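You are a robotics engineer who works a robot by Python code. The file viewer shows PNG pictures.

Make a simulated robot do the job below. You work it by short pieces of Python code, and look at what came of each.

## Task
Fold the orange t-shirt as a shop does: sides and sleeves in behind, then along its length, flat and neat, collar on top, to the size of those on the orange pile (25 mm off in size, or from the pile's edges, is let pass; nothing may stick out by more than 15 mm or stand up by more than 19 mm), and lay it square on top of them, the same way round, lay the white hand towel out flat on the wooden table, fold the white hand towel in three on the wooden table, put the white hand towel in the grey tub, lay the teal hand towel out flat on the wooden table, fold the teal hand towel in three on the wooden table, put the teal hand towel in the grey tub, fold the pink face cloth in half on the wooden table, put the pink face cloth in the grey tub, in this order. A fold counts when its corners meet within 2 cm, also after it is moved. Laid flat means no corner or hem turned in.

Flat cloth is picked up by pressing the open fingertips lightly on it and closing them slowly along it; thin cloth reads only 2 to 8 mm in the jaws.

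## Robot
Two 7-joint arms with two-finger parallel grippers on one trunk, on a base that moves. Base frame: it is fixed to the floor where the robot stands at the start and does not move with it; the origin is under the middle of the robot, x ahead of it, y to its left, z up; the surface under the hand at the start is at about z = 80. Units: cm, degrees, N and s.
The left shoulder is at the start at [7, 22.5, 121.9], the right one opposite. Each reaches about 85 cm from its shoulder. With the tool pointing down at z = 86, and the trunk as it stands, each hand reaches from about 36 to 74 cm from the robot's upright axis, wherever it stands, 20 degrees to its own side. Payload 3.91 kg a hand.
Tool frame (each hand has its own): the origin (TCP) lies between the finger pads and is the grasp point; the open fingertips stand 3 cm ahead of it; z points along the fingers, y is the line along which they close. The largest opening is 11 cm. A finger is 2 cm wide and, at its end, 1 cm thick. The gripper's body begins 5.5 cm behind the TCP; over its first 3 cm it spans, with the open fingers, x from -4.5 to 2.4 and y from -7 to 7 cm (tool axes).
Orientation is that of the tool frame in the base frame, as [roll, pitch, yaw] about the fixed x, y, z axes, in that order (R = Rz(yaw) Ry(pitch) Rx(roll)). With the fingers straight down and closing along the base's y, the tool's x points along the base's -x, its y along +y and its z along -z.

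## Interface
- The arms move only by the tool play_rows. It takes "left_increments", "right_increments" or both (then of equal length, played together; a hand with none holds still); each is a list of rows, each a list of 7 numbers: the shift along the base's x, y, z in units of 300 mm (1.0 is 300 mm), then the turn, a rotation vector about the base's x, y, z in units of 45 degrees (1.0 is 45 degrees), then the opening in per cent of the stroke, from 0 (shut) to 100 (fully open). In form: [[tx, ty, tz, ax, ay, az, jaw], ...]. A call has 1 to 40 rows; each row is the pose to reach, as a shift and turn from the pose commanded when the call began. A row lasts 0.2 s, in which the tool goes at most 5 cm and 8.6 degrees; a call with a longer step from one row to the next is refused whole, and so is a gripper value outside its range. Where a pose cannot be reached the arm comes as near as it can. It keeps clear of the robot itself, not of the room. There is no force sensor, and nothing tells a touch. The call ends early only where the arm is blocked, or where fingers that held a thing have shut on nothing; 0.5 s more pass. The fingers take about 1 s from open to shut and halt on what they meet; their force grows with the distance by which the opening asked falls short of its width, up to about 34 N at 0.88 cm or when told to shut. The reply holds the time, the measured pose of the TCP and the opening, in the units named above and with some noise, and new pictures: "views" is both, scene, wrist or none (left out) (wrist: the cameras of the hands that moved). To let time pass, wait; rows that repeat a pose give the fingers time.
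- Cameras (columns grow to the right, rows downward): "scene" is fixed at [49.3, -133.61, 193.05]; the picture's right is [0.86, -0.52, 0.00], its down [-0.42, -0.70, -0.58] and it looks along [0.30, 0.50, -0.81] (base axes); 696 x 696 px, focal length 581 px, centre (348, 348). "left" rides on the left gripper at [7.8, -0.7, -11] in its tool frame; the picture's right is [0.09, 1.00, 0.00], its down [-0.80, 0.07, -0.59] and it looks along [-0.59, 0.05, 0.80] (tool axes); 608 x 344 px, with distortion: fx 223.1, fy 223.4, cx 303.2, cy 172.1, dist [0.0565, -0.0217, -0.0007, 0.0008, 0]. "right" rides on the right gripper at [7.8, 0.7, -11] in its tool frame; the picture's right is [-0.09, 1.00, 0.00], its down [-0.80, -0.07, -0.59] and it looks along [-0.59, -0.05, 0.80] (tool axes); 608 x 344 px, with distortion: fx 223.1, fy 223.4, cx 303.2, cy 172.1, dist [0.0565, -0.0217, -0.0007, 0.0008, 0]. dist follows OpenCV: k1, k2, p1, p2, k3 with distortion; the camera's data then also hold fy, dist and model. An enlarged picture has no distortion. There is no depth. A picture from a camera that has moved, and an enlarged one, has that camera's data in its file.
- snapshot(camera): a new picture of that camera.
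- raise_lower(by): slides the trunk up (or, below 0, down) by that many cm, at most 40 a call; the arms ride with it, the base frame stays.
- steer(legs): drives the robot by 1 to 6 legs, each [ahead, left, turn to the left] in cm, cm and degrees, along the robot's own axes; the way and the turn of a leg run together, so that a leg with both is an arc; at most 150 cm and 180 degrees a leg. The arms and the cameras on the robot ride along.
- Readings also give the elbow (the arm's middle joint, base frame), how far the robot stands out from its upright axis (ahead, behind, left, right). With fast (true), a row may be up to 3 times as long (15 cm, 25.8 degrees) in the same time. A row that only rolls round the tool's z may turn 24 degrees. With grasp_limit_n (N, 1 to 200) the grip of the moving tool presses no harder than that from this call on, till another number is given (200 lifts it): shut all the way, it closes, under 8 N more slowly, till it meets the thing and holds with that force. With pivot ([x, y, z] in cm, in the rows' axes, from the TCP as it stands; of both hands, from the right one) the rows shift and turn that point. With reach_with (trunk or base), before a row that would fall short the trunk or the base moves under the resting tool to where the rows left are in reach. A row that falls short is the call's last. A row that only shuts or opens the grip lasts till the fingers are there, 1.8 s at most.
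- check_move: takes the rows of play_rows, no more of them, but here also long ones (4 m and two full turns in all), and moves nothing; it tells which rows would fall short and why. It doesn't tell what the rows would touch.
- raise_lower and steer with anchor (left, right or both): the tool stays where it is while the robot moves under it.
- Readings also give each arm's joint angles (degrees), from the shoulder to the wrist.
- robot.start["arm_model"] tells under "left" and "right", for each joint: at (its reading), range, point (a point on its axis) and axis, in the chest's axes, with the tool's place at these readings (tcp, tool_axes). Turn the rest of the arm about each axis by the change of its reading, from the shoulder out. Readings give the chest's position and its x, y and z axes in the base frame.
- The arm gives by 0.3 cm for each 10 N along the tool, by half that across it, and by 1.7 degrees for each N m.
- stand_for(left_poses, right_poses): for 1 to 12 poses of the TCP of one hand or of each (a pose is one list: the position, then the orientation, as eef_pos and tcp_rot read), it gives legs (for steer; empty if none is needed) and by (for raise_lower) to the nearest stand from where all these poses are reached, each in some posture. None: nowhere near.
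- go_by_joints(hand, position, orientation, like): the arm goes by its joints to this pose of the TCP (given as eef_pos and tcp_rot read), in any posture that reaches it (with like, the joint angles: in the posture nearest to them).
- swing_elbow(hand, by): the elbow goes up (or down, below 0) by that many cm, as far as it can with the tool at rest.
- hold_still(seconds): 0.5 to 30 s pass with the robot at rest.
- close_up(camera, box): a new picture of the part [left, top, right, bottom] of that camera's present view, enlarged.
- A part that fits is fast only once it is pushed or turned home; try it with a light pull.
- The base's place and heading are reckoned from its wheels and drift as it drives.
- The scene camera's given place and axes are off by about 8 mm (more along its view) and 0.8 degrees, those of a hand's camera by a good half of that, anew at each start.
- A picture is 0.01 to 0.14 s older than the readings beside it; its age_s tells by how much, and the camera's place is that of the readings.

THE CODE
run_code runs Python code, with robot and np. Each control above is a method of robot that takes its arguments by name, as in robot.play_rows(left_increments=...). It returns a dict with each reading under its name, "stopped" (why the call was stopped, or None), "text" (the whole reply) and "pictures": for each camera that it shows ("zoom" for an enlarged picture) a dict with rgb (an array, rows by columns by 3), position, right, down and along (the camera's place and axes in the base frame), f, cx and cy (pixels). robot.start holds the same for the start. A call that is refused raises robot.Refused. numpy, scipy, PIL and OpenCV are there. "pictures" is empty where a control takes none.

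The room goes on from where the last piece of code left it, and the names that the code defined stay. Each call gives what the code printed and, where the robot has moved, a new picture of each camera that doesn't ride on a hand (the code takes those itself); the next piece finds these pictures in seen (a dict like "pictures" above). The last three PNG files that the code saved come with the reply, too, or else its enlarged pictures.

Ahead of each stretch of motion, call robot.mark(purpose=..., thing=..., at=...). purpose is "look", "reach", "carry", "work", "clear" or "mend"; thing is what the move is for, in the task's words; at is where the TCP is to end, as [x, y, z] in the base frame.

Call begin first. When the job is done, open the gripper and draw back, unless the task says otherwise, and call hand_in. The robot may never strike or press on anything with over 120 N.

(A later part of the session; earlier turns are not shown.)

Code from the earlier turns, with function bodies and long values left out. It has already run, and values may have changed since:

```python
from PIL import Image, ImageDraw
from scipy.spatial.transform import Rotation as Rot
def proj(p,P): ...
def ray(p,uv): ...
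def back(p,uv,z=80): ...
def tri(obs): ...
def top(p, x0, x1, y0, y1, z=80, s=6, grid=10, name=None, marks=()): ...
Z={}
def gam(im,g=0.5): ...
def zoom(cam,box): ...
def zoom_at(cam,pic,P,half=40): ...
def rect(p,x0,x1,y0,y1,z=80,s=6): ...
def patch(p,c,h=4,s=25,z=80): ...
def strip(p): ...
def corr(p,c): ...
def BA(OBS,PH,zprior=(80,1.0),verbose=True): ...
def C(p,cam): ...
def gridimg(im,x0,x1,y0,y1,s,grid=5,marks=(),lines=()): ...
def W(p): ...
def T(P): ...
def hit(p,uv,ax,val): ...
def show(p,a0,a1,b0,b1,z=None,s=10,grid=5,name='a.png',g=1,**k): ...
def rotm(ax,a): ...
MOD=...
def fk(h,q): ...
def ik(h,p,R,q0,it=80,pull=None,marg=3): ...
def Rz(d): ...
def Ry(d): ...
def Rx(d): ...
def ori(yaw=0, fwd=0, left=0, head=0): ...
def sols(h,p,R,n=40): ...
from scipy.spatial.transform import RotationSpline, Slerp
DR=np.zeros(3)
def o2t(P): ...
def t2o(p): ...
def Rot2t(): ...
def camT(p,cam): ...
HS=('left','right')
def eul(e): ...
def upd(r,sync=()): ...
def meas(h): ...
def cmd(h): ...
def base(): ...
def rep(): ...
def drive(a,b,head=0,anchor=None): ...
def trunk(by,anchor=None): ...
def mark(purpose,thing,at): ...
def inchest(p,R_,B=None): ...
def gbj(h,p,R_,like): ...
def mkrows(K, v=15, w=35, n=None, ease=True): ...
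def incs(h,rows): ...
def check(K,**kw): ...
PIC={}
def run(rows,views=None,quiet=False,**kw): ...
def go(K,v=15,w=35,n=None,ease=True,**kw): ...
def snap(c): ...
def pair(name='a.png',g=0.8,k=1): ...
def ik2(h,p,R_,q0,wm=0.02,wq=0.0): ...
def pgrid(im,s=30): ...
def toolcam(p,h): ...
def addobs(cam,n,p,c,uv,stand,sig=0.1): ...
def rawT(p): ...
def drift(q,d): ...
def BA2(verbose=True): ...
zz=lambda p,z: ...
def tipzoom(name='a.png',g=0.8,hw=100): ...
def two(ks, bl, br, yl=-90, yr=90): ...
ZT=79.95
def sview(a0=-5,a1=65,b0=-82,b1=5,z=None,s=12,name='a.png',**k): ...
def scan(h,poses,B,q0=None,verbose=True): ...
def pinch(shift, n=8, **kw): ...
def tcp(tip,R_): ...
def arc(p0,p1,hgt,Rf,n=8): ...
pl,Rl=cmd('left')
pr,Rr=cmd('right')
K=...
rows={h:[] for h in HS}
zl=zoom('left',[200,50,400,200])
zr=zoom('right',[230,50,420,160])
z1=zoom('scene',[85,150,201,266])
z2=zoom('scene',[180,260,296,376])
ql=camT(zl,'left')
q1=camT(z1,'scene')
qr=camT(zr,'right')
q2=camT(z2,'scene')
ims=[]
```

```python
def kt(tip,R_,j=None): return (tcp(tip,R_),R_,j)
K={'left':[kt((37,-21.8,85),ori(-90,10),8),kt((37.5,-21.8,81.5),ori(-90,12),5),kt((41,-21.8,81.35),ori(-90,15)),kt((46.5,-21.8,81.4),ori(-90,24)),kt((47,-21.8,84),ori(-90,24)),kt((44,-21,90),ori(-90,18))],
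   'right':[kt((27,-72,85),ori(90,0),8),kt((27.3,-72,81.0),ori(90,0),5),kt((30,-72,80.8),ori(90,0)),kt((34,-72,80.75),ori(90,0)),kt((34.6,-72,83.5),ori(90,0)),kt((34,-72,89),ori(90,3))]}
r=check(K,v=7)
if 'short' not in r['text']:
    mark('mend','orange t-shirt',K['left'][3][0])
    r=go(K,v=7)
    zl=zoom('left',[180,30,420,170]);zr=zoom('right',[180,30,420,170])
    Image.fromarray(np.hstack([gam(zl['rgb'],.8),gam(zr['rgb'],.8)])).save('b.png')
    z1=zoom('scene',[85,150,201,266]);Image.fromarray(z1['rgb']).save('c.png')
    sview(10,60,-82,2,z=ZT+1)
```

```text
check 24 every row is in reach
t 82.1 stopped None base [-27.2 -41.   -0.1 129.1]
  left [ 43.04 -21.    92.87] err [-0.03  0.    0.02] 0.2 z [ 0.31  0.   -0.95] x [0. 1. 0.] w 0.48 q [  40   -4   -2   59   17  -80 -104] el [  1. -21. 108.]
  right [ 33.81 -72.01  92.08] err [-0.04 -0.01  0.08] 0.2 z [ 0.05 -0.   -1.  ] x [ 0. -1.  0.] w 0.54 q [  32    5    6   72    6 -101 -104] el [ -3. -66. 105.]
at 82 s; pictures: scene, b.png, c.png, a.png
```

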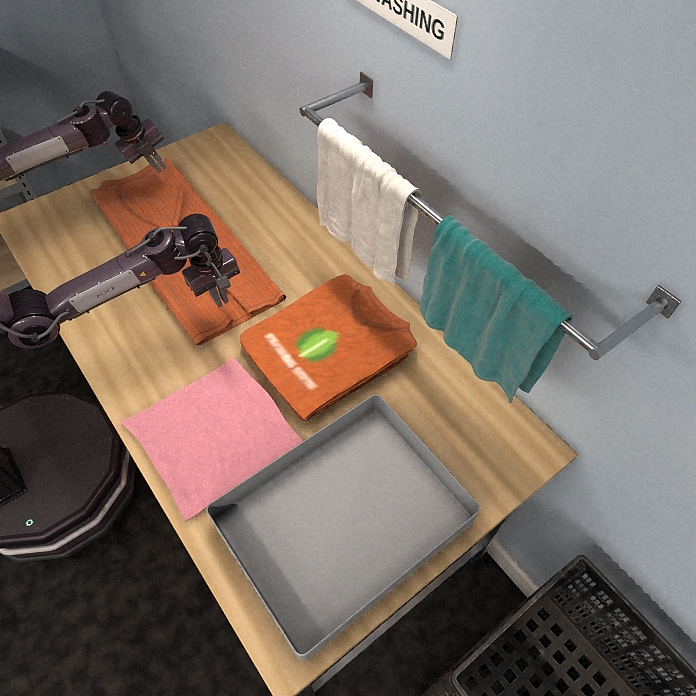

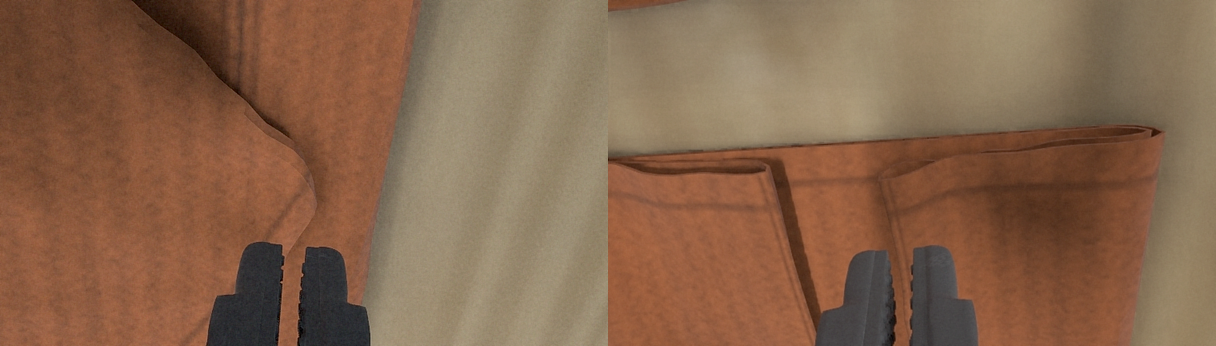

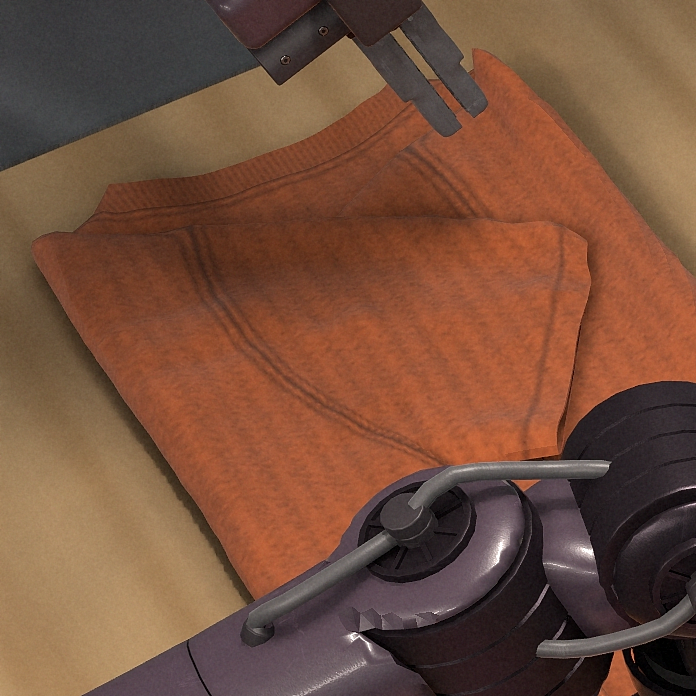

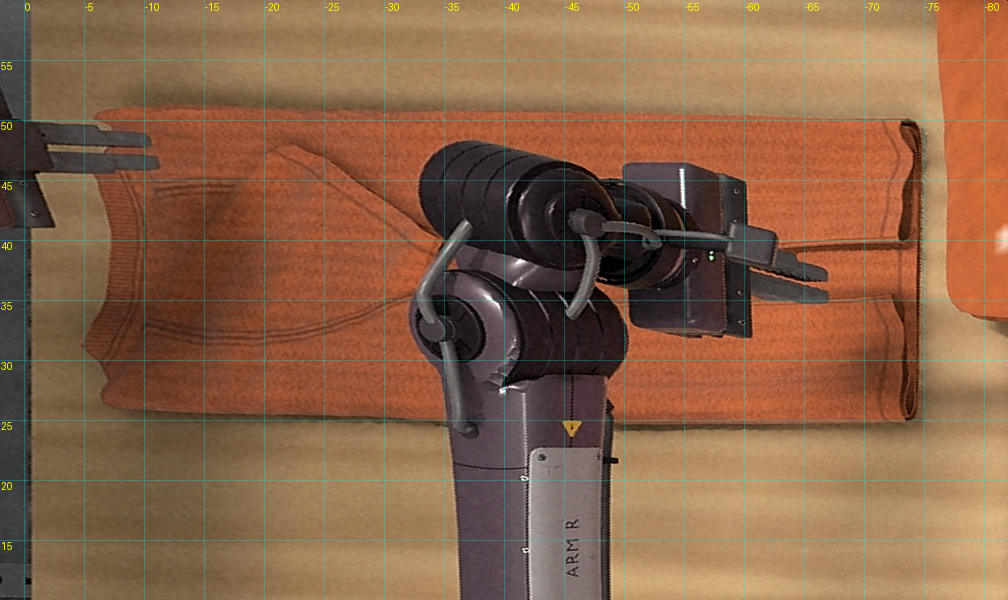

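```python
K={h:[kt((43.2,b,84),ori(y,20)),kt((43.3,b,80.9),ori(y,21)),kt((46.1,b,80.9),ori(y,24)),kt((46.1,b,83.5),ori(y,24)),kt((44,b,89),ori(y,20))] for h,b,y in (('left',-15,-90),('right',-62,90))}
r=check(K,v=6)
if 'short' not in r['text']:
    mark('mend','orange t-shirt',K['left'][2][0])
    rows=mkrows({h:K[h][:2] for h in HS},v=9)
    for h in HS:
        (p0,R0,_),(p1,R1,_)=K[h][1:3]
        rows[h]+=[(p0+(p1-p0)*s,Slerp([0,1],Rot.from_matrix([R0,R1]))(s).as_matrix(),5) for s in (0,.25,.5,.75,1)]
    r=run(rows)
    sview(10,60,-82,2,z=ZT+1)
    pair('b.png')
```

```text
check 26 every row is in reach
t 86.4 stopped None base [-27.2 -41.   -0.1 129.2]
  left [ 44.86 -14.93  83.72] err [-0.02  0.07  0.08] 0.2 z [ 0.41  0.   -0.91] x [0. 1. 0.] w 0.48 q [  41   -1    9   42    7  -58 -104] el [  2. -19. 108.]
  right [ 44.83 -61.97  83.78] err [-0.05  0.03  0.14] 0.3 z [ 0.4  -0.   -0.91] x [ 0. -1.  0.] w 0.54 q [  41   -4    3   42    9  -58 -100] el [  1. -62. 108.]
at 86 s; pictures: scene, a.png, b.png
```

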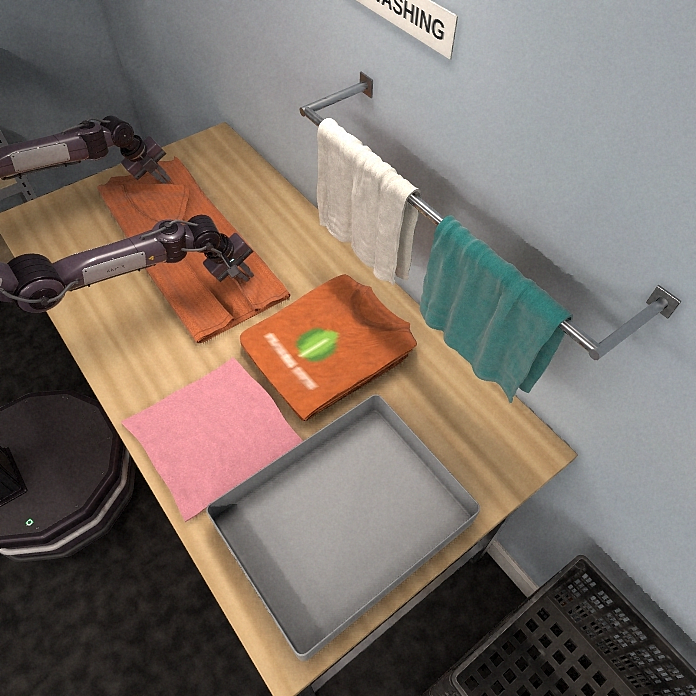

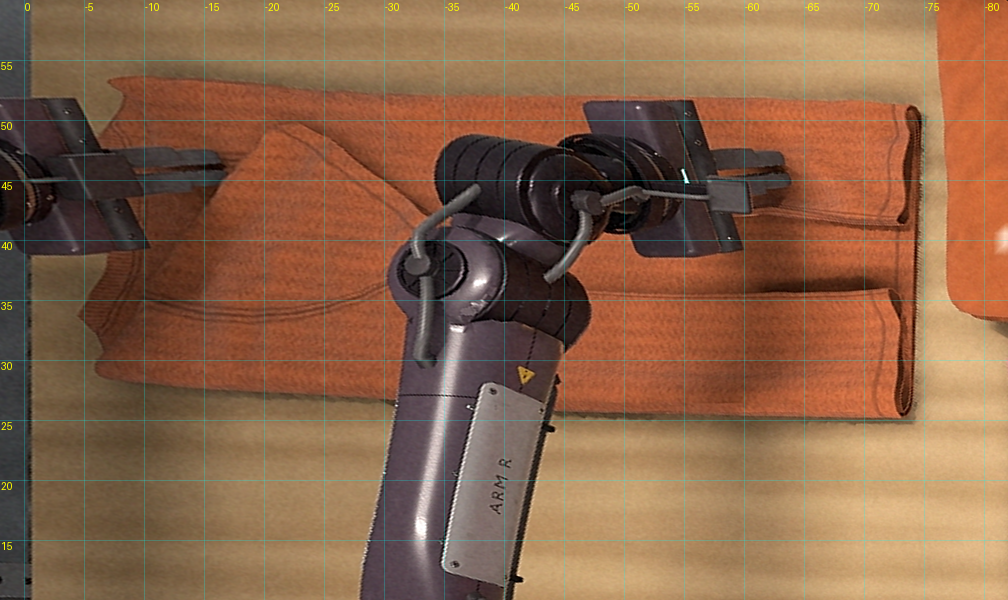

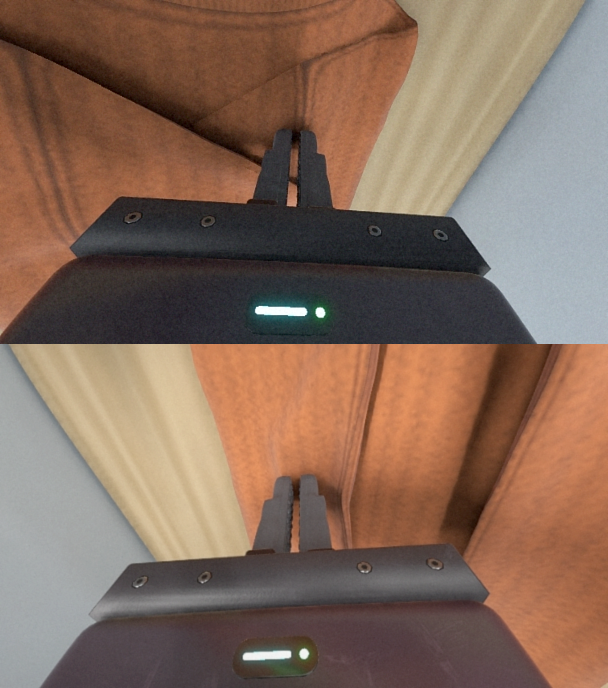

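```python
mark('mend','orange t-shirt',(39,-13,92))
K={'left':[kt((46,-15,83.5),ori(-90,24),5),kt((40,-13,89),ori(-90,8),68)],'right':[kt((46,-62,83.5),ori(90,24),5),kt((39,-66,89),ori(90,8),68)]}
r=go(K,v=10)
sview(15,60,-82,2,z=ZT+1)
pair('b.png',k=1.5)
z2=zoom('scene',[180,260,296,376]);Image.fromarray(z2['rgb']).save('c.png')
```

```text
t 89.1 stopped None base [-27.2 -41.   -0.1 129.1]
  left [ 39.56 -13.    91.98] err [-0.02  0.    0.01] 0.3 z [ 0.14 -0.   -0.99] x [ 0.  1. -0.] w 7.48 q [  40    2    4   60   13  -91 -108] el [  1. -17. 107.]
  right [ 38.51 -66.01  92.08] err [-0.08 -0.01  0.11] 0.2 z [ 0.14 -0.   -0.99] x [ 0. -1.  0.] w 7.51 q [  37    1    0   64   10  -93 -101] el [ -0. -64. 106.]
at 89 s; pictures: scene, a.png, b.png, c.png
```

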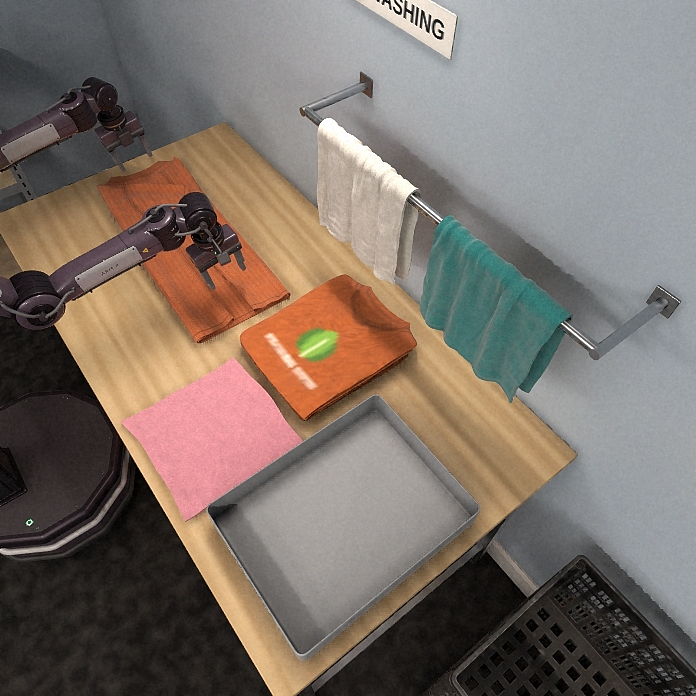

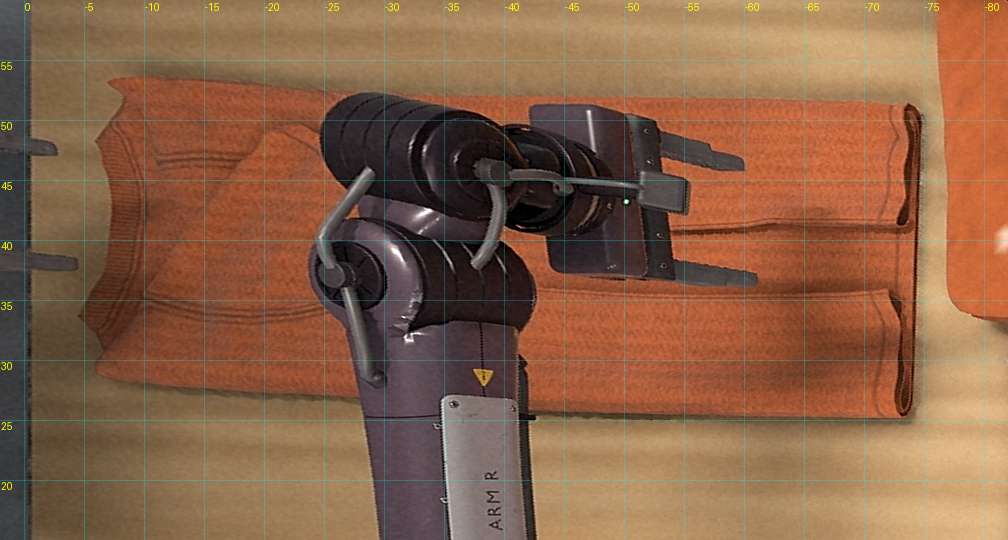

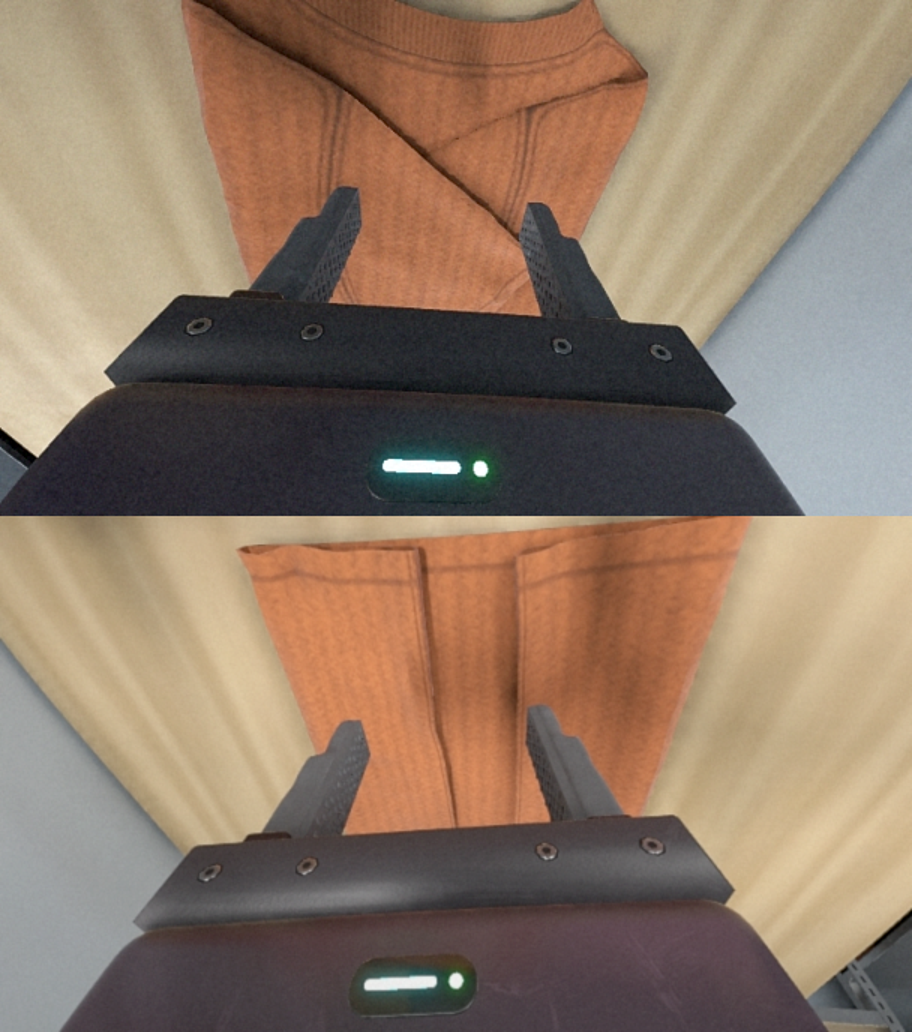

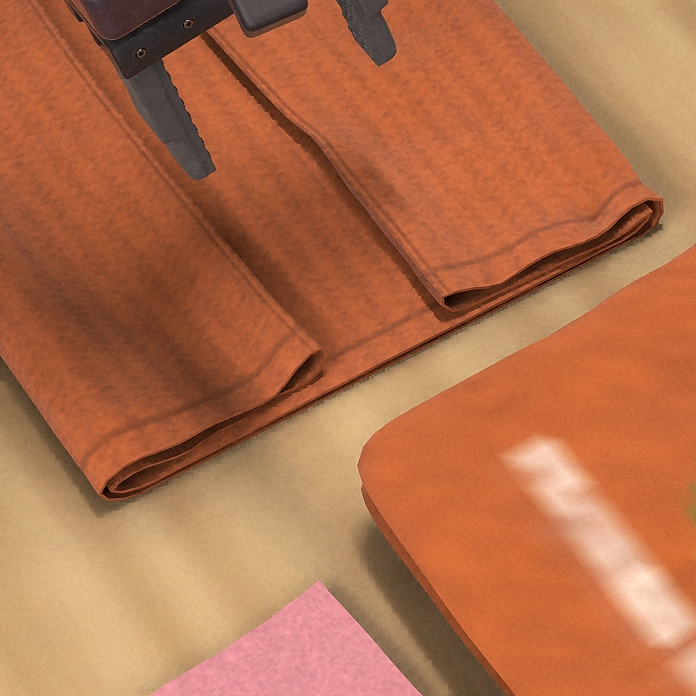

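```python
a=show(camT(PIC['left'],'left'),22,58,-24,0,z=ZT+1,s=18,name=None,g=.8);b=show(camT(PIC['right'],'right'),22,58,-78,-54,z=ZT+1,s=18,name=None,g=.8)
Image.fromarray(np.hstack([np.array(a),np.array(b)])).save('c.png')
mark('mend','orange t-shirt',(40.7,-12.8,83.5))
r=trunk(-5.5)
K={'left':[kt((40.8,-12.8,82.8),ori(-90,0),60),kt((40.8,-12.8,80.45),ori(-90,0),60)],'right':[kt((38.3,-58,83),ori(90,0),66),kt((38.3,-58,80.4),ori(90,0),66)]}
r=check(K,v=7)
r=go(K,v=7)
pair('b.png')
```

```text
t 90.4 stopped None base [-27.2 -41.   -0.1 123.7]
  left [ 39.59 -12.99  86.55] err [0. 0. 0.] 0.0 z [ 0.15 -0.   -0.99] x [0. 1. 0.] w 7.48 q [  40    2    3   59   16  -90 -109] el [  1. -17. 102.]
  right [ 38.48 -66.03  86.65] err [0. 0. 0.] 0.0 z [ 0.14 -0.   -0.99] x [ 0. -1.  0.] w 7.51 q [  38    0   -1   63   17  -92 -107] el [ -0. -64. 101.]
check 10 every row is in reach
t 93.0 stopped None base [-27.2 -41.   -0.1 123.7]
  left [ 40.9  -12.84  83.5 ] err [ 0.1  -0.04  0.05] 0.5 z [-0.01  0.   -1.  ] x [-0.  1.  0.] w 6.39 q [  53    3    3   34   12  -86 -106] el [  5. -17. 107.]
  right [ 38.36 -57.97  83.46] err [0.06 0.03 0.06] 0.4 z [-0.    0.01 -1.  ] x [ 0.   -1.   -0.01] w 7.21 q [ 44  -5  -6  47  16 -92 -99] el [  2. -61. 104.]
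at 93 s; pictures: scene, c.png, b.png
```

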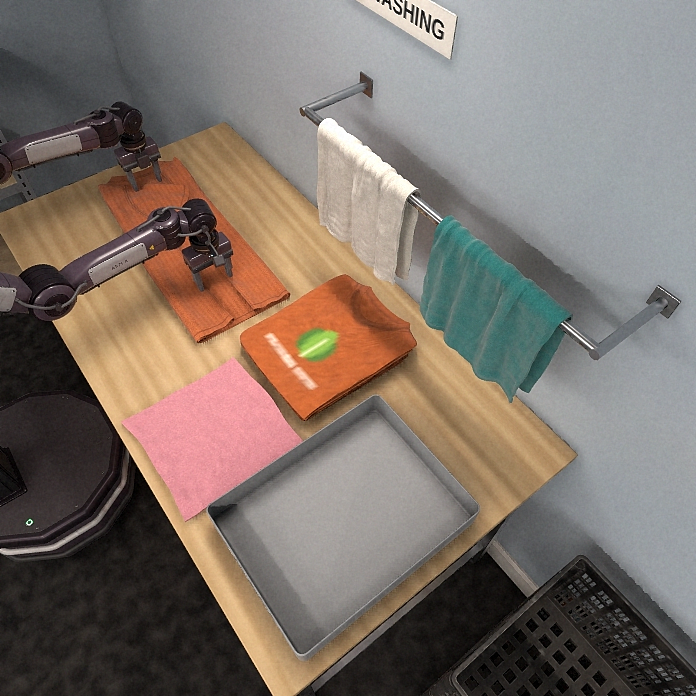

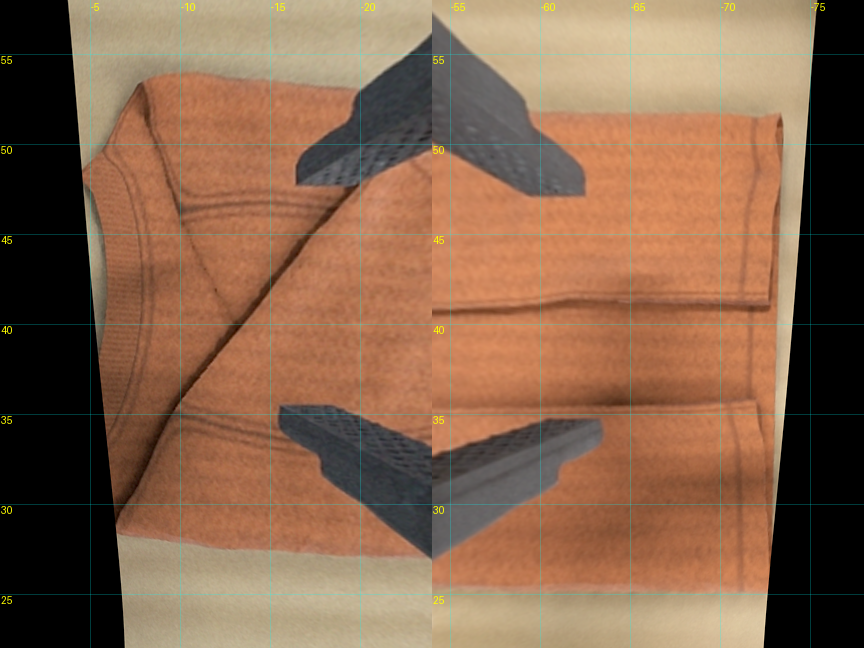

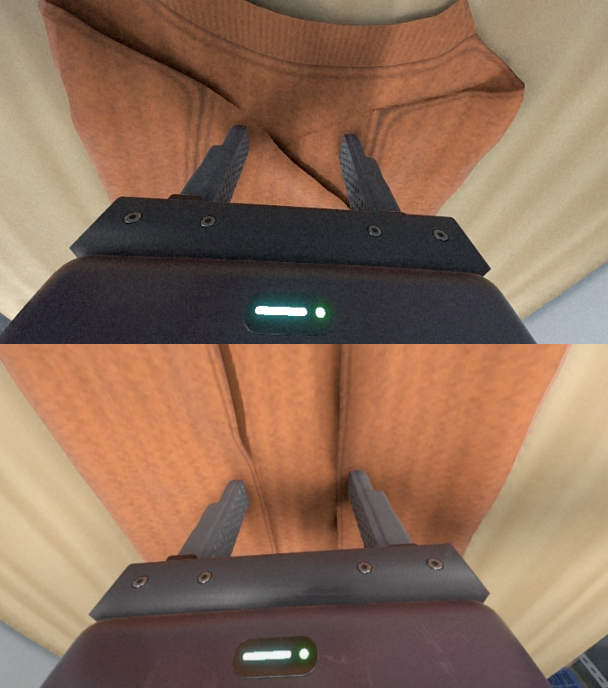

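```python
mark('mend','orange t-shirt',(39.6,-12.8,83.4))
r=go({'left':[kt((39.6,-12.8,80.38),ori(-90,0),94)],'right':[kt((38.3,-58,80.33),ori(90,0),90)]},n=8,ease=False)
sview(15,60,-82,2,z=ZT+1)
pair('b.png')
```

```text
t 94.9 stopped None base [-27.2 -41.   -0.1 123.7]
  left [ 39.73 -12.8   83.46] err [ 0.13 -0.    0.08] 0.1 z [-0. -0. -1.] x [ 0.  1. -0.] w 10.37 q [  48    3    3   42   13  -89 -107] el [  4. -17. 105.]
  right [ 38.43 -57.98  83.45] err [0.13 0.02 0.12] 0.4 z [-0.    0.01 -1.  ] x [ 0.   -1.   -0.01] w 9.83 q [ 44  -5  -6  47  16 -91 -99] el [  2. -61. 104.]
at 95 s; pictures: scene, a.png, b.png
```

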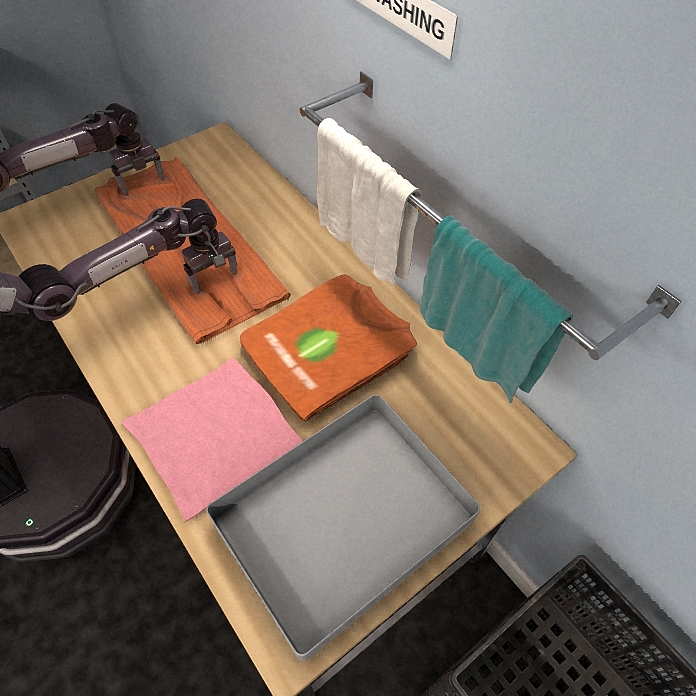

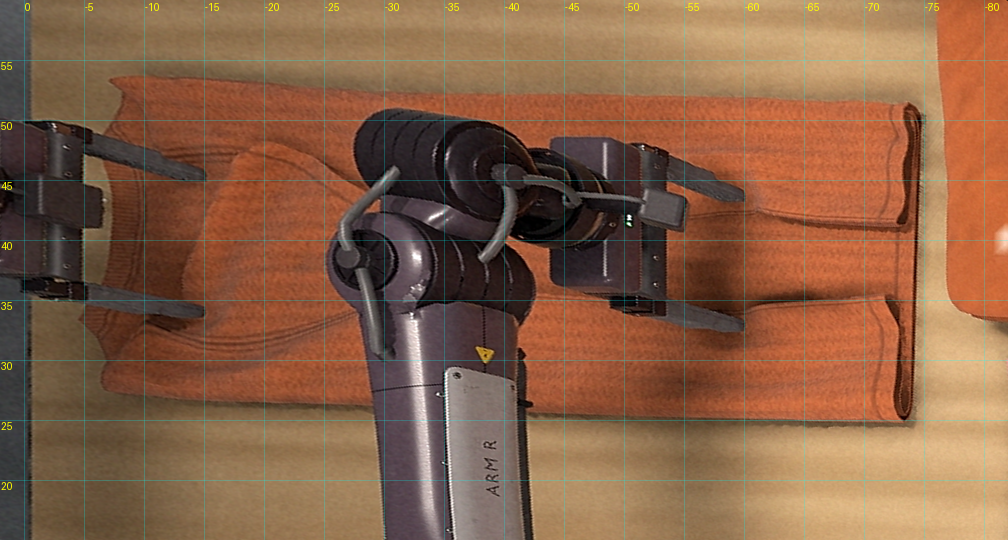

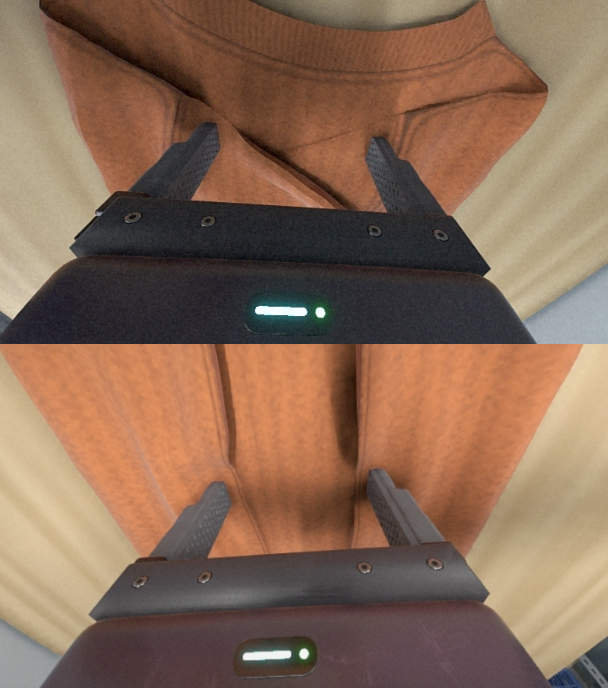

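```python
def segd(p0,p1,q0,q1):
    s=np.linspace(0,1,15)[:,None];A=p0+(p1-p0)*s;B=q0+(q1-q0)*s
    return np.linalg.norm(A[:,None]-B[None],axis=2).min()
def armclear(ql,qr):
    S=[]
    for h,q in (('left',ql),('right',qr)):
        x,R_,P,A=fk(h,q)
        S.append([(P[3],P[4],4.3),(P[4],P[5],5.5),(P[5],x-9*R_[:,2],5),(x-7.5*R_[:,2]-5*R_[:,1]-R_[:,0],x-7.5*R_[:,2]+5*R_[:,1]-R_[:,0],3.8),(x-11*R_[:,2],x-11*R_[:,2]+7.8*R_[:,0],2)])
    return min(segd(a[0],a[1],b[0],b[1])-a[2]-b[2] for a in S[0] for b in S[1])
def scan2(pl,pr,B,v=True):
    a=scan('left',pl,B,[35,5,0,70,0,-95,0],False);b=scan('right',pr,B,[35,5,0,70,0,-95,0],False)
    for i in range(len(a)):
        print('  L',a[i][0].round().astype(int),round(a[i][1],1),round(a[i][2]),'R',b[i][0].round().astype(int),round(b[i][1],1),round(b[i][2]),'clear',round(armclear(a[i][0],b[i][0]),1),'elz',round(a[i][3][2]),round(b[i][3][2]))
for ar,hd,H,db in ((-12,45,130,22),(-14,45,128,20),(-12,55,130,24),(-16,40,128,20)):
    print(ar,hd,H,db)
    f=lambda a:[((a,-71,83.3),ori()),((a,-60,100),ori(left=15))]
    scan2(f(28.5),f(48),(ar,-71-db,hd,H))
    f=lambda a:[((a,-20,100),ori(left=15)),((a,-9,85),ori(left=-25))]
    scan2(f(30.7),f(50.2),(ar,-71-db+40+8,hd,H))
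```

```text
-12 45 130 22
  L [ 22 -18 -38  61 -17 -89  14] 0.0 5 R [ 28   1   3  62  15 -90  27] 0.0 24 clear 1.4 elz 105 104
  L [  35  -10  -44   79    6 -111   -8] 0.0 4 R [ 41  -6   5  68  18 -99  28] 0.0 16 clear 1.9 elz 107 109
  L [  37  -17  -53   74   13 -112   -5] 0.0 3 R [  34   -3   12   80   12 -105   24] 0.0 10 clear 0.8 elz 108 107
  L [ 52 -18   8  18 -29 -84  -5] 0.0 5 R [ 64  -6 -18   7   0 -79  56] 6.1 5 clear 1.6 elz 114 119
-14 45 128 20
  L [ 25 -22 -39  58 -16 -91  15] 0.0 1 R [ 28   3   5  64  15 -93  24] 0.0 22 clear 0.6 elz 104 103
  L [  39  -14  -46   75    9 -113   -9] 0.0 2 R [  43   -4    7   69   15 -102   27] 0.0 13 clear 1.7 elz 107 107
  L [  41  -22  -53   68   15 -112   -6] 0.0 1 R [  37   -1   16   80    7 -107   25] 0.0 8 clear 0.0 elz 108 105
  L [ 55 -21   8  16 -27 -84  -4] 0.0 2 R [ 65  -4 -18   7   0 -82  53] 5.3 5 clear 1.9 elz 113 117
-12 55 130 24
  L [ 29 -23 -43  49 -33 -82  25] 1.1 0 R [ 22   5  11  69  17 -92  25] 0.0 23 clear 2.1 elz 107 103
  L [  40  -20  -47   66    8 -105  -14] 0.0 3 R [  37   -1   13   76   13 -102   32] 0.0 13 clear 2.5 elz 110 107
  L [  38  -23  -58   68   16 -106  -12] 1.5 0 R [  31    1   23   86    7 -107   28] 0.0 8 clear 1.2 elz 109 105
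  L [ 61 -23   5   3 -25 -73 -11] 3.1 0 R [ 63   3 -14   7   0 -82  56] 4.5 5 clear 5.4 elz 118 118
-16 40 128 20
  L [ 27 -20 -34  57 -19 -90  18] 0.0 3 R [ 36   1   2  52  12 -89  26] 0.0 24 clear 0.6 elz 104 105
  L [  40  -12  -41   75    7 -113   -7] 0.0 2 R [ 50  -7   8  57   9 -97  30] 0.0 16 clear 1.6 elz 107 110
  L [  42  -20  -49   67   14 -112   -4] 0.0 3 R [  44   -3   12   68   12 -103   21] 0.0 12 clear -0.1 elz 108 108
  L [ 55 -17  11  18 -28 -85  -2] 0.0 6 R [ 66  -8 -20   7   0 -78  52] 7.6 5 clear 0.4 elz 113 118
at 95 s; pictures: none, as the robot has not moved
```

```python
def swivel(h,p,R_,B):
    pc,Rc=inchest(p,R_,np.array(B,float));out=[]
    q,e,P,mg=ik2(h,pc,Rc,[35,5,0,70,0,-95,0])
    if e>0.2: return []
    m=MOD[h];lo,hi=m['rng'].T
    for sg in(1,-1):
        qq=q.copy();prev=None
        for k in range(9):
            mg=np.min(np.minimum(qq-lo,hi-qq))
            if mg<2 and k>0: break
            if k or sg>0: out.append((qq.copy(),mg))
            for _ in range(3):
                x,Rx_,P,A=fk(h,qq);J=np.vstack([np.cross(A,x-P).T,20*A.T]);n=np.linalg.svd(J)[2][-1]
                n=n*(np.sign(n@prev) if prev is not None else sg);prev=n;qq=qq+n*6
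                x,Rx_,P,A=fk(h,qq);J=np.vstack([np.cross(A,x-P).T,20*A.T]);qq=qq+np.degrees(np.linalg.pinv(J)@np.r_[pc-x,20*Rot.from_matrix(Rc@Rx_.T).as_rotvec()])
    return out
def best2(pl,pr,B):
    a=swivel('left',*pl,B);b=swivel('right',*pr,B)
    if not a or not b: return None
    c0=armclear(a[0][0],b[0][0])
    cb=max([armclear(a[0][0],y[0]) for y in b if y[1]>8] or [c0])
    return round(c0,1),round(cb,1),round(a[0][1]),round(b[0][1])
for ar in(-10,-15):
  for hd in(20,30,40):
    for H in (122,130):
        print(ar,hd,H,[(db,best2(((28.5,-71,83.3),ori()),((48,-71,83.3),ori()),(ar,-71-db,hd,H))) for db in(8,14,20,26)])
```

```text
-10 20 122 [(8, (np.float64(0.1), np.float64(2.8), 7, 13)), (14, (np.float64(1.4), np.float64(4.7), 6, 14)), (20, (np.float64(4.7), np.float64(4.7), 6, 12)), (26, (np.float64(4.7), np.float64(4.7), 6, 2))]
-10 20 130 [(8, (np.float64(2.8), np.float64(4.7), 17, 20)), (14, (np.float64(4.7), np.float64(4.7), 19, 18)), (20, (np.float64(4.7), np.float64(4.7), 18, 10)), (26, None)]
-10 30 122 [(8, (np.float64(0.5), np.float64(0.8), 8, 10)), (14, (np.float64(1.7), np.float64(3.8), 8, 12)), (20, (np.float64(2.6), np.float64(4.7), 7, 16)), (26, (np.float64(4.7), np.float64(4.7), 7, 15))]
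-10 30 130 [(8, (np.float64(0.2), np.float64(4.5), 11, 22)), (14, (np.float64(3.0), np.float64(4.7), 14, 21)), (20, (np.float64(4.7), np.float64(4.7), 17, 20)), (26, (np.float64(4.7), np.float64(4.7), 18, 14))]
-10 40 122 [(8, (np.float64(-0.4), np.float64(-0.4), 3, 7)), (14, (np.float64(1.4), np.float64(1.6), 8, 9)), (20, (np.float64(3.0), np.float64(4.6), 9, 12)), (26, (np.float64(3.8), np.float64(4.7), 9, 16))]
-10 40 130 [(8, (np.float64(-0.6), np.float64(2.4), 4, 20)), (14, (np.float64(1.3), np.float64(4.7), 8, 21)), (20, (np.float64(3.4), np.float64(4.7), 10, 23)), (26, (np.float64(4.7), np.float64(4.7), 12, 22))]
-15 20 122 [(8, (np.float64(-0.0), np.float64(4.7), 9, 17)), (14, (np.float64(4.7), np.float64(4.7), 8, 16)), (20, (np.float64(4.0), np.float64(4.7), 8, 9)), (26, None)]
-15 20 130 [(8, (np.float64(2.8), np.float64(4.7), 11, 21)), (14, (np.float64(3.8), np.float64(4.7), 15, 15)), (20, None), (26, None)]
-15 30 122 [(8, (np.float64(-0.4), np.float64(1.8), 4, 13)), (14, (np.float64(0.8), np.float64(4.7), 9, 16)), (20, (np.float64(4.3), np.float64(4.7), 10, 19)), (26, (np.float64(4.7), np.float64(4.7), 10, 14))]
-15 30 130 [(8, (np.float64(-0.4), np.float64(4.7), 4, 24)), (14, (np.float64(2.5), np.float64(4.7), 8, 23)), (20, (np.float64(4.7), np.float64(4.7), 11, 20)), (26, None)]
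-15 40 122 [(8, None), (14, (np.float64(1.0), np.float64(2.8), 0, 12)), (20, (np.float64(2.0), np.float64(4.7), 3, 16)), (26, (np.float64(4.3), np.float64(4.7), 6, 21))]
-15 40 130 [(8, None), (14, (np.float64(0.6), np.float64(4.7), 1, 25)), (20, (np.float64(2.5), np.float64(4.7), 4, 25)), (26, (np.float64(4.7), np.float64(4.7), 9, 24))]
at 95 s; pictures: none, as the robot has not moved
```

```python
sv=DR.copy();DR[:]=0
q=camT(Z['r2'],'right');print('left leg foot',back(q,(352/2,60/2),0).round(1),back(q,(352/2,92/2),0).round(1))
q=camT(Z['r1'],'right');print('right leg foot',back(q,(708/2,187/2),0).round(1),back(q,(725/2,215/2),0).round(1))
DR[:]=sv
for ar,hd,H in ((-12,30,127),(-11,32,126)):
    print(ar,hd,H)
    f=lambda a:[((a,-71,90),ori()),((a,-71,83.3),ori()),((a,-66,93),ori(left=10)),((a,-60,99),ori(left=15,fwd=5))]
    scan2(f(28.5),f(48),(ar,-92,hd,H))
    f=lambda a:[((a,-22,99),ori(left=15,fwd=5)),((a,-14,94),ori(left=0,fwd=5)),((a,-9,85),ori(left=-20,fwd=8))]
    scan2(f(30.7),f(50.2),(ar,-54,hd,H))
    scan2(f(30.7),f(50.2),(ar,-32,hd,H))
```

```text
left leg foot [ 4. -3.  0.] [ 6.8 -2.7  0. ]
right leg foot [   3.7 -140.9    0. ] [   6.8 -140.7    0. ]
-12 30 127
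  L [  17   -8  -35   90   10 -109   -4] 0.0 6 R [ 40  -7 -11  58  13 -99  30] 0.0 16 clear 2.1 elz 99 106
  L [ 14  -8 -35  82  13 -99  -8] 0.0 15 R [ 40  -6  -8  48  -5 -88  45] 0.0 17 clear 3.4 elz 99 105
  L [  22   -2  -36   93    3 -113    2] 0.0 2 R [ 47 -10   5  51 -42 -93  76] 0.0 13 clear 4.7 elz 100 108
  L [  25    3  -31  101    0 -115   -2] 0.4 0 R [ 61  -9  -5  37 -61 -80 102] 0.0 14 clear 4.7 elz 101 114
  L [  29    0  -32   95    0 -115   -2] 0.0 0 R [ 57 -11   0  42 -34 -86  74] 0.0 12 clear 4.6 elz 102 113
  L [  27   -5  -10   85    6 -107  -25] 0.0 8 R [ 73 -21 -10   7   0 -69  53] 4.6 2 clear 2.1 elz 101 121
  L [ 34 -11  20  61   4 -98 -42] 0.0 12 R [ 65 -23 -29   9  -2 -65  61] 12.8 0 clear 2.2 elz 104 117
  L [  29  -14  -54   88    0 -115   23] 1.5 0 R [  29   -5    8   91   11 -108   16] 0.0 7 clear -2.5 elz 103 102
  L [  20  -10  -39   92   13 -110   -2] 0.0 5 R [  38   -2  -12   68   10 -102   31] 0.0 13 clear 1.7 elz 100 105
  L [ 13 -21 -13  81  37 -97 -47] 0.0 2 R [ 64 -14 -27   7   0 -81  51] 0.6 5 clear 4.2 elz 100 116
-11 32 126
  L [  17   -8  -36   92    9 -111   -4] 0.0 4 R [  37   -5  -11   65   14 -102   30] 0.0 13 clear 2.3 elz 98 103
  L [  14   -8  -37   84   14 -101   -8] 0.0 14 R [ 35  -6  -8  57   3 -92  38] 0.0 17 clear 2.8 elz 98 103
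  L [  22   -3  -38   94    3 -115    1] 0.0 0 R [ 40 -11  -3  64   6 -98  35] 0.0 12 clear 2.4 elz 99 105
  L [  25    2  -33  102    0 -115   -3] 0.9 0 R [ 46 -15  -2  61 -11 -95  55] 0.0 8 clear 4.8 elz 100 108
  L [  29    0  -33   96    0 -115   -2] 0.3 0 R [ 51 -13   1  54 -18 -92  59] 0.0 10 clear 4.7 elz 101 109
  L [  27   -5  -12   86    7 -109  -25] 0.0 6 R [ 74 -20 -10   7   0 -72  54] 3.4 3 clear 2.8 elz 100 120
  L [  34  -12   15   62   16 -100  -51] 0.0 11 R [ 66 -23 -27   7   0 -67  60] 11.6 0 clear 1.5 elz 103 117
  L [  29  -15  -56   90    0 -115   23] 2.0 0 R [  27   -5    9   95    8 -111   18] 0.0 4 clear -3.0 elz 102 100
  L [  21  -11  -41   93   13 -111   -2] 0.0 4 R [  36   -1  -10   74    6 -106   35] 0.0 9 clear 1.4 elz 99 103
  L [ 14 -20 -18  81  47 -99 -54] 0.0 3 R [ 55  -8 -28  27  -3 -91  55] 0.0 15 clear 4.5 elz 99 111
at 95 s; pictures: none, as the robot has not moved
```

```python
def carry(p,R_,Bfrom,Bto):
    # a pose meant for stand Bto, as it is to be held at stand Bfrom
    pc,Rc=inchest(p,R_,np.array(Bto,float));M=Rz(Bfrom[2]);return M@pc+np.array([Bfrom[0],Bfrom[1],Bfrom[3]]),M@Rc
mark('reach','orange t-shirt',(28.5,-71,92))
r=trunk(4.3)
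B1=(-11.5,-92,32,128);Bn=base()
tl=carry((28.5,-71,92),ori(fwd=3),Bn,B1);tr=carry((48,-71,92),ori(fwd=3),Bn,B1)
print(tl[0],tr[0])
K={'left':[((36,-15,92),ori(-80,8),70),(tl[0],tl[1],34)],'right':[((37,-57,92),ori(70,5),70),(tr[0],tr[1],34)]}
r=check(K,v=20,w=60)
sview(15,60,-82,2,z=ZT+1)
```

```text
t 96.2 stopped None base [-27.2 -41.   -0.1 128. ]
  left [ 39.68 -12.74  87.56] err [0. 0. 0.] 0.0 z [-0. -0. -1.] x [ 0.  1. -0.] w 10.37 q [  47    3    3   42   14  -90 -108] el [  4. -17. 109.]
  right [ 38.46 -57.95  87.49] err [0. 0. 0.] 0.0 z [-0.    0.01 -1.  ] x [ 0.   -1.   -0.01] w 9.86 q [ 44  -5  -6  48  15 -92 -98] el [  2. -61. 108.]
[ 17.79695707 -44.50541544  91.95      ] [ 34.31561829 -54.86803245  91.95      ]
check 13 left hand would fall short: row 10, 11, 12, 13 (row 10: the arm would meet the robot's body; short by 2.0 cm and 2.0 degrees; another posture of the arm reaches the last pose; with reach_with the robot looks for a place from which the rows are in reach)
right hand would fall short: row 10, 11, 12, 13 (row 10: the arm would meet the robot's body; short by 0.2 cm and 11.0 degrees; another posture of the arm reaches the last pose; with reach_with the robot looks for a place from which the rows are in reach)
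at 96 s; pictures: scene, a.png
```

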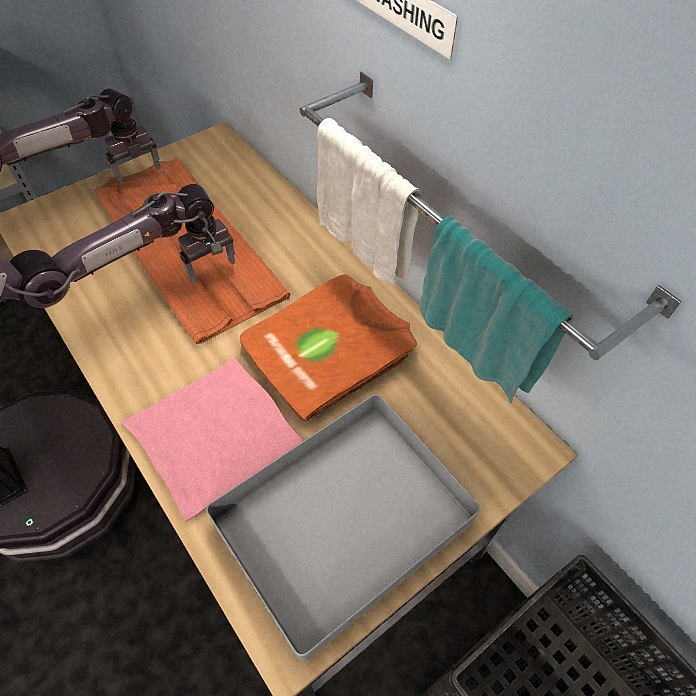

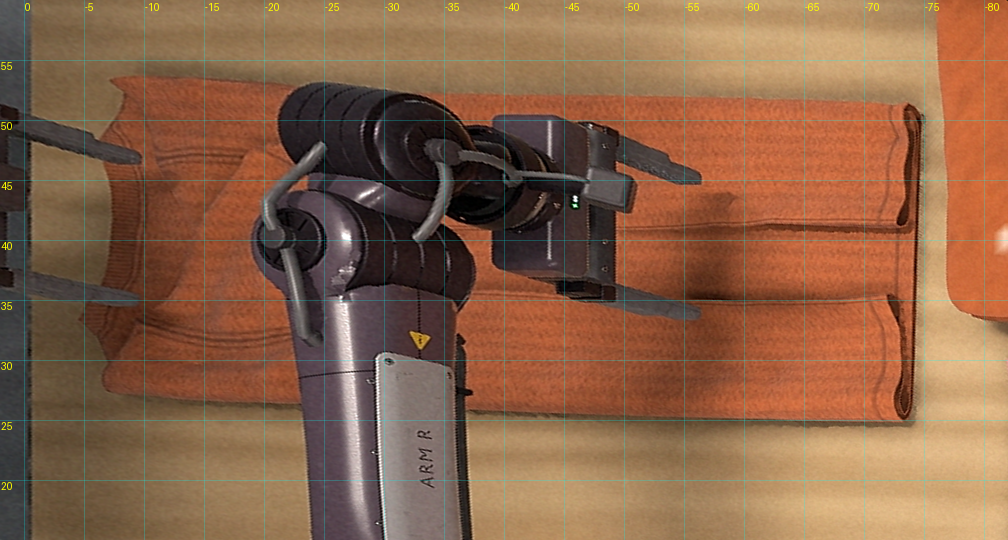

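```python
def test(poses,Bs,short=True):
    Bn=base();K={'left':[((36,-15,92),ori(-80,8),70)],'right':[((37,-57,92),ori(70,5),70)]}
    for (l,r_),B in zip(poses,Bs):
        K['left'].append(carry(*l,B,Bn)+(34,));K['right'].append(carry(*r_,B,Bn)+(34,))
    rows=mkrows(K,v=20,w=60); n=len(rows['left']); idx=np.unique(np.linspace(0,n-1,min(n,40)).round().astype(int))
    t=robot.check_move(**{h+'_increments':incs(h,[rows[h][i] for i in idx]) for h in rows})['text']
    import re
    return n,re.sub(r'; (another|with reach|no ).*?\)',')',t).replace('\n',' | ').replace(' hand would fall short','')
def carry(p,R_,Bfor,Bat):
    pc,Rc=inchest(p,R_,np.array(Bfor,float));M=Rz(Bat[2]);return M@pc+np.array([Bat[0],Bat[1],Bat[3]]),M@Rc
for hd,db,an,af,fw in ((32,21,28.5,48,0),(32,26,28.5,48,0),(40,28,28.5,48,0),(25,21,28.5,48,0),(32,21,27.3,49.2,0),(32,25,27.3,49.2,0),(40,30,27.3,49.2,0),(32,21,28.5,48,12)):
    B=(-11.5,-71-db,hd,128)
    P=[(((an,-71,z),ori(fwd=fw)),((af,-71,z),ori())) for z in (90,83.3)]
    print(hd,db,an,af,fw,test(P,[B,B]))
```

```text
32 21 28.5 48 0 (15, "left: row 9, 10, 11, 12, 13, 14, 15 (row 9: the arm would meet the robot's body; short by 1.0 cm and 1.0 degrees)")
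32 26 28.5 48 0 (14, "left: row 9, 10, 11, 12, 13, 14 (row 9: the arm would meet the robot's body; short by 1.2 cm and 2.0 degrees)")
40 28 28.5 48 0 (15, "left: row 11, 12, 13, 14, 15 (row 11: the arm would meet the robot's body; short by 2.4 cm and 4.0 degrees)")
25 21 28.5 48 0 (14, "left: row 9, 10, 11, 12, 13, 14 (row 9: the arm would meet the robot's body; short by 3.5 cm and 6.0 degrees) | right: row 11, 12, 13, 14 (row 11: the arm would meet the robot's body; short by 0.7 cm and 12.0 degrees)")
32 21 27.3 49.2 0 (15, "left: row 9, 10, 11, 12, 13, 14, 15 (row 9: the arm would meet the robot's body; short by 1.4 cm and 2.0 degrees)")
32 25 27.3 49.2 0 (14, "left: row 9, 10, 11, 12, 13, 14 (row 9: the arm would meet the robot's body; short by 1.9 cm and 3.0 degrees)")
40 30 27.3 49.2 0 (15, "left: row 11, 12, 13, 14, 15 (row 11: the arm would meet the robot's body; short by 2.0 cm and 3.0 degrees)")
32 21 28.5 48 12 (15, "left: row 10, 11, 12, 13, 15 (row 10: the arm would meet the robot's body; short by 0.5 cm and 1.0 degrees)")
at 96 s; pictures: scene
```

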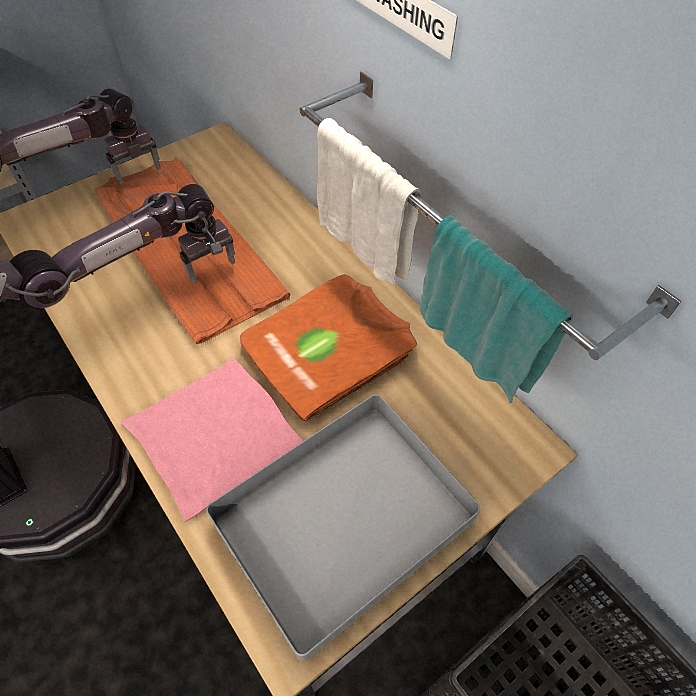

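```python
for ar,hd,db,H in ((-15,32,22,126),(-17,32,24,124),(-17,25,20,124),(-19,30,22,122),(-15,25,22,126),(-15,38,28,126),(-12,20,20,128),(-18,38,28,124)):
    B=(ar,-71-db,hd,H)
    P=[(((28,-71,z),ori(fwd=f)),((48.5,-71,z),ori(fwd=f))) for z,f in ((88,3),(83.3,0))]
    print(ar,hd,db,H,inchest(*P[1][0],np.array(B))[0].round(),inchest(*P[1][1],np.array(B))[0].round(),test(P,[B,B]))
```

```text
-15 32 22 126 [ 48.  -4. -43.] [ 66. -15. -43.] (14, "left: row 10, 11, 12, 13, 14 (row 10: the arm would meet the robot's body; short by 3.5 cm and 6.0 degrees)")
-17 32 24 124 [ 51.  -3. -41.] [ 68. -14. -41.] (14, "left: row 10, 11, 12, 13, 14 (row 10: the arm would meet the robot's body; short by 2.1 cm and 4.0 degrees)")
-17 25 20 124 [ 49.  -1. -41.] [ 68. -10. -41.] (13, "left: row 9, 10, 11, 12, 13 (row 9: the arm would meet the robot's body; short by 3.6 cm and 6.0 degrees)")
-19 30 22 122 [ 52.  -4. -39.] [ 69. -15. -39.] (14, "left: row 10, 11, 12, 13, 14 (row 10: the arm would meet the robot's body; short by 3.5 cm and 6.0 degrees)")
-15 25 22 126 [ 48.   2. -43.] [ 67.  -7. -43.] (13, "left: row 9, 10, 11, 12, 13 (row 9: the arm would meet the robot's body; short by 2.7 cm and 5.0 degrees)")
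-15 38 28 126 [ 51.  -4. -43.] [ 67. -17. -43.] (14, "left: row 12, 13, 14 (row 12: the arm would meet the robot's body; short by 0.8 cm and 4.0 degrees)")
-12 20 20 128 [ 44.   5. -45.] [ 64.  -2. -45.] (13, "left: row 8, 9, 10, 11, 12, 13 (row 8: the arm would meet the robot's body; short by 0.4 cm and 1.0 degrees)")
-18 38 28 124 [ 53.  -6. -41.] [ 70. -19. -41.] (14, "left: row 10, 11, 12, 13, 14 (row 10: the arm would meet the robot's body; short by 0.8 cm and 1.0 degrees)")
at 96 s; pictures: scene
```

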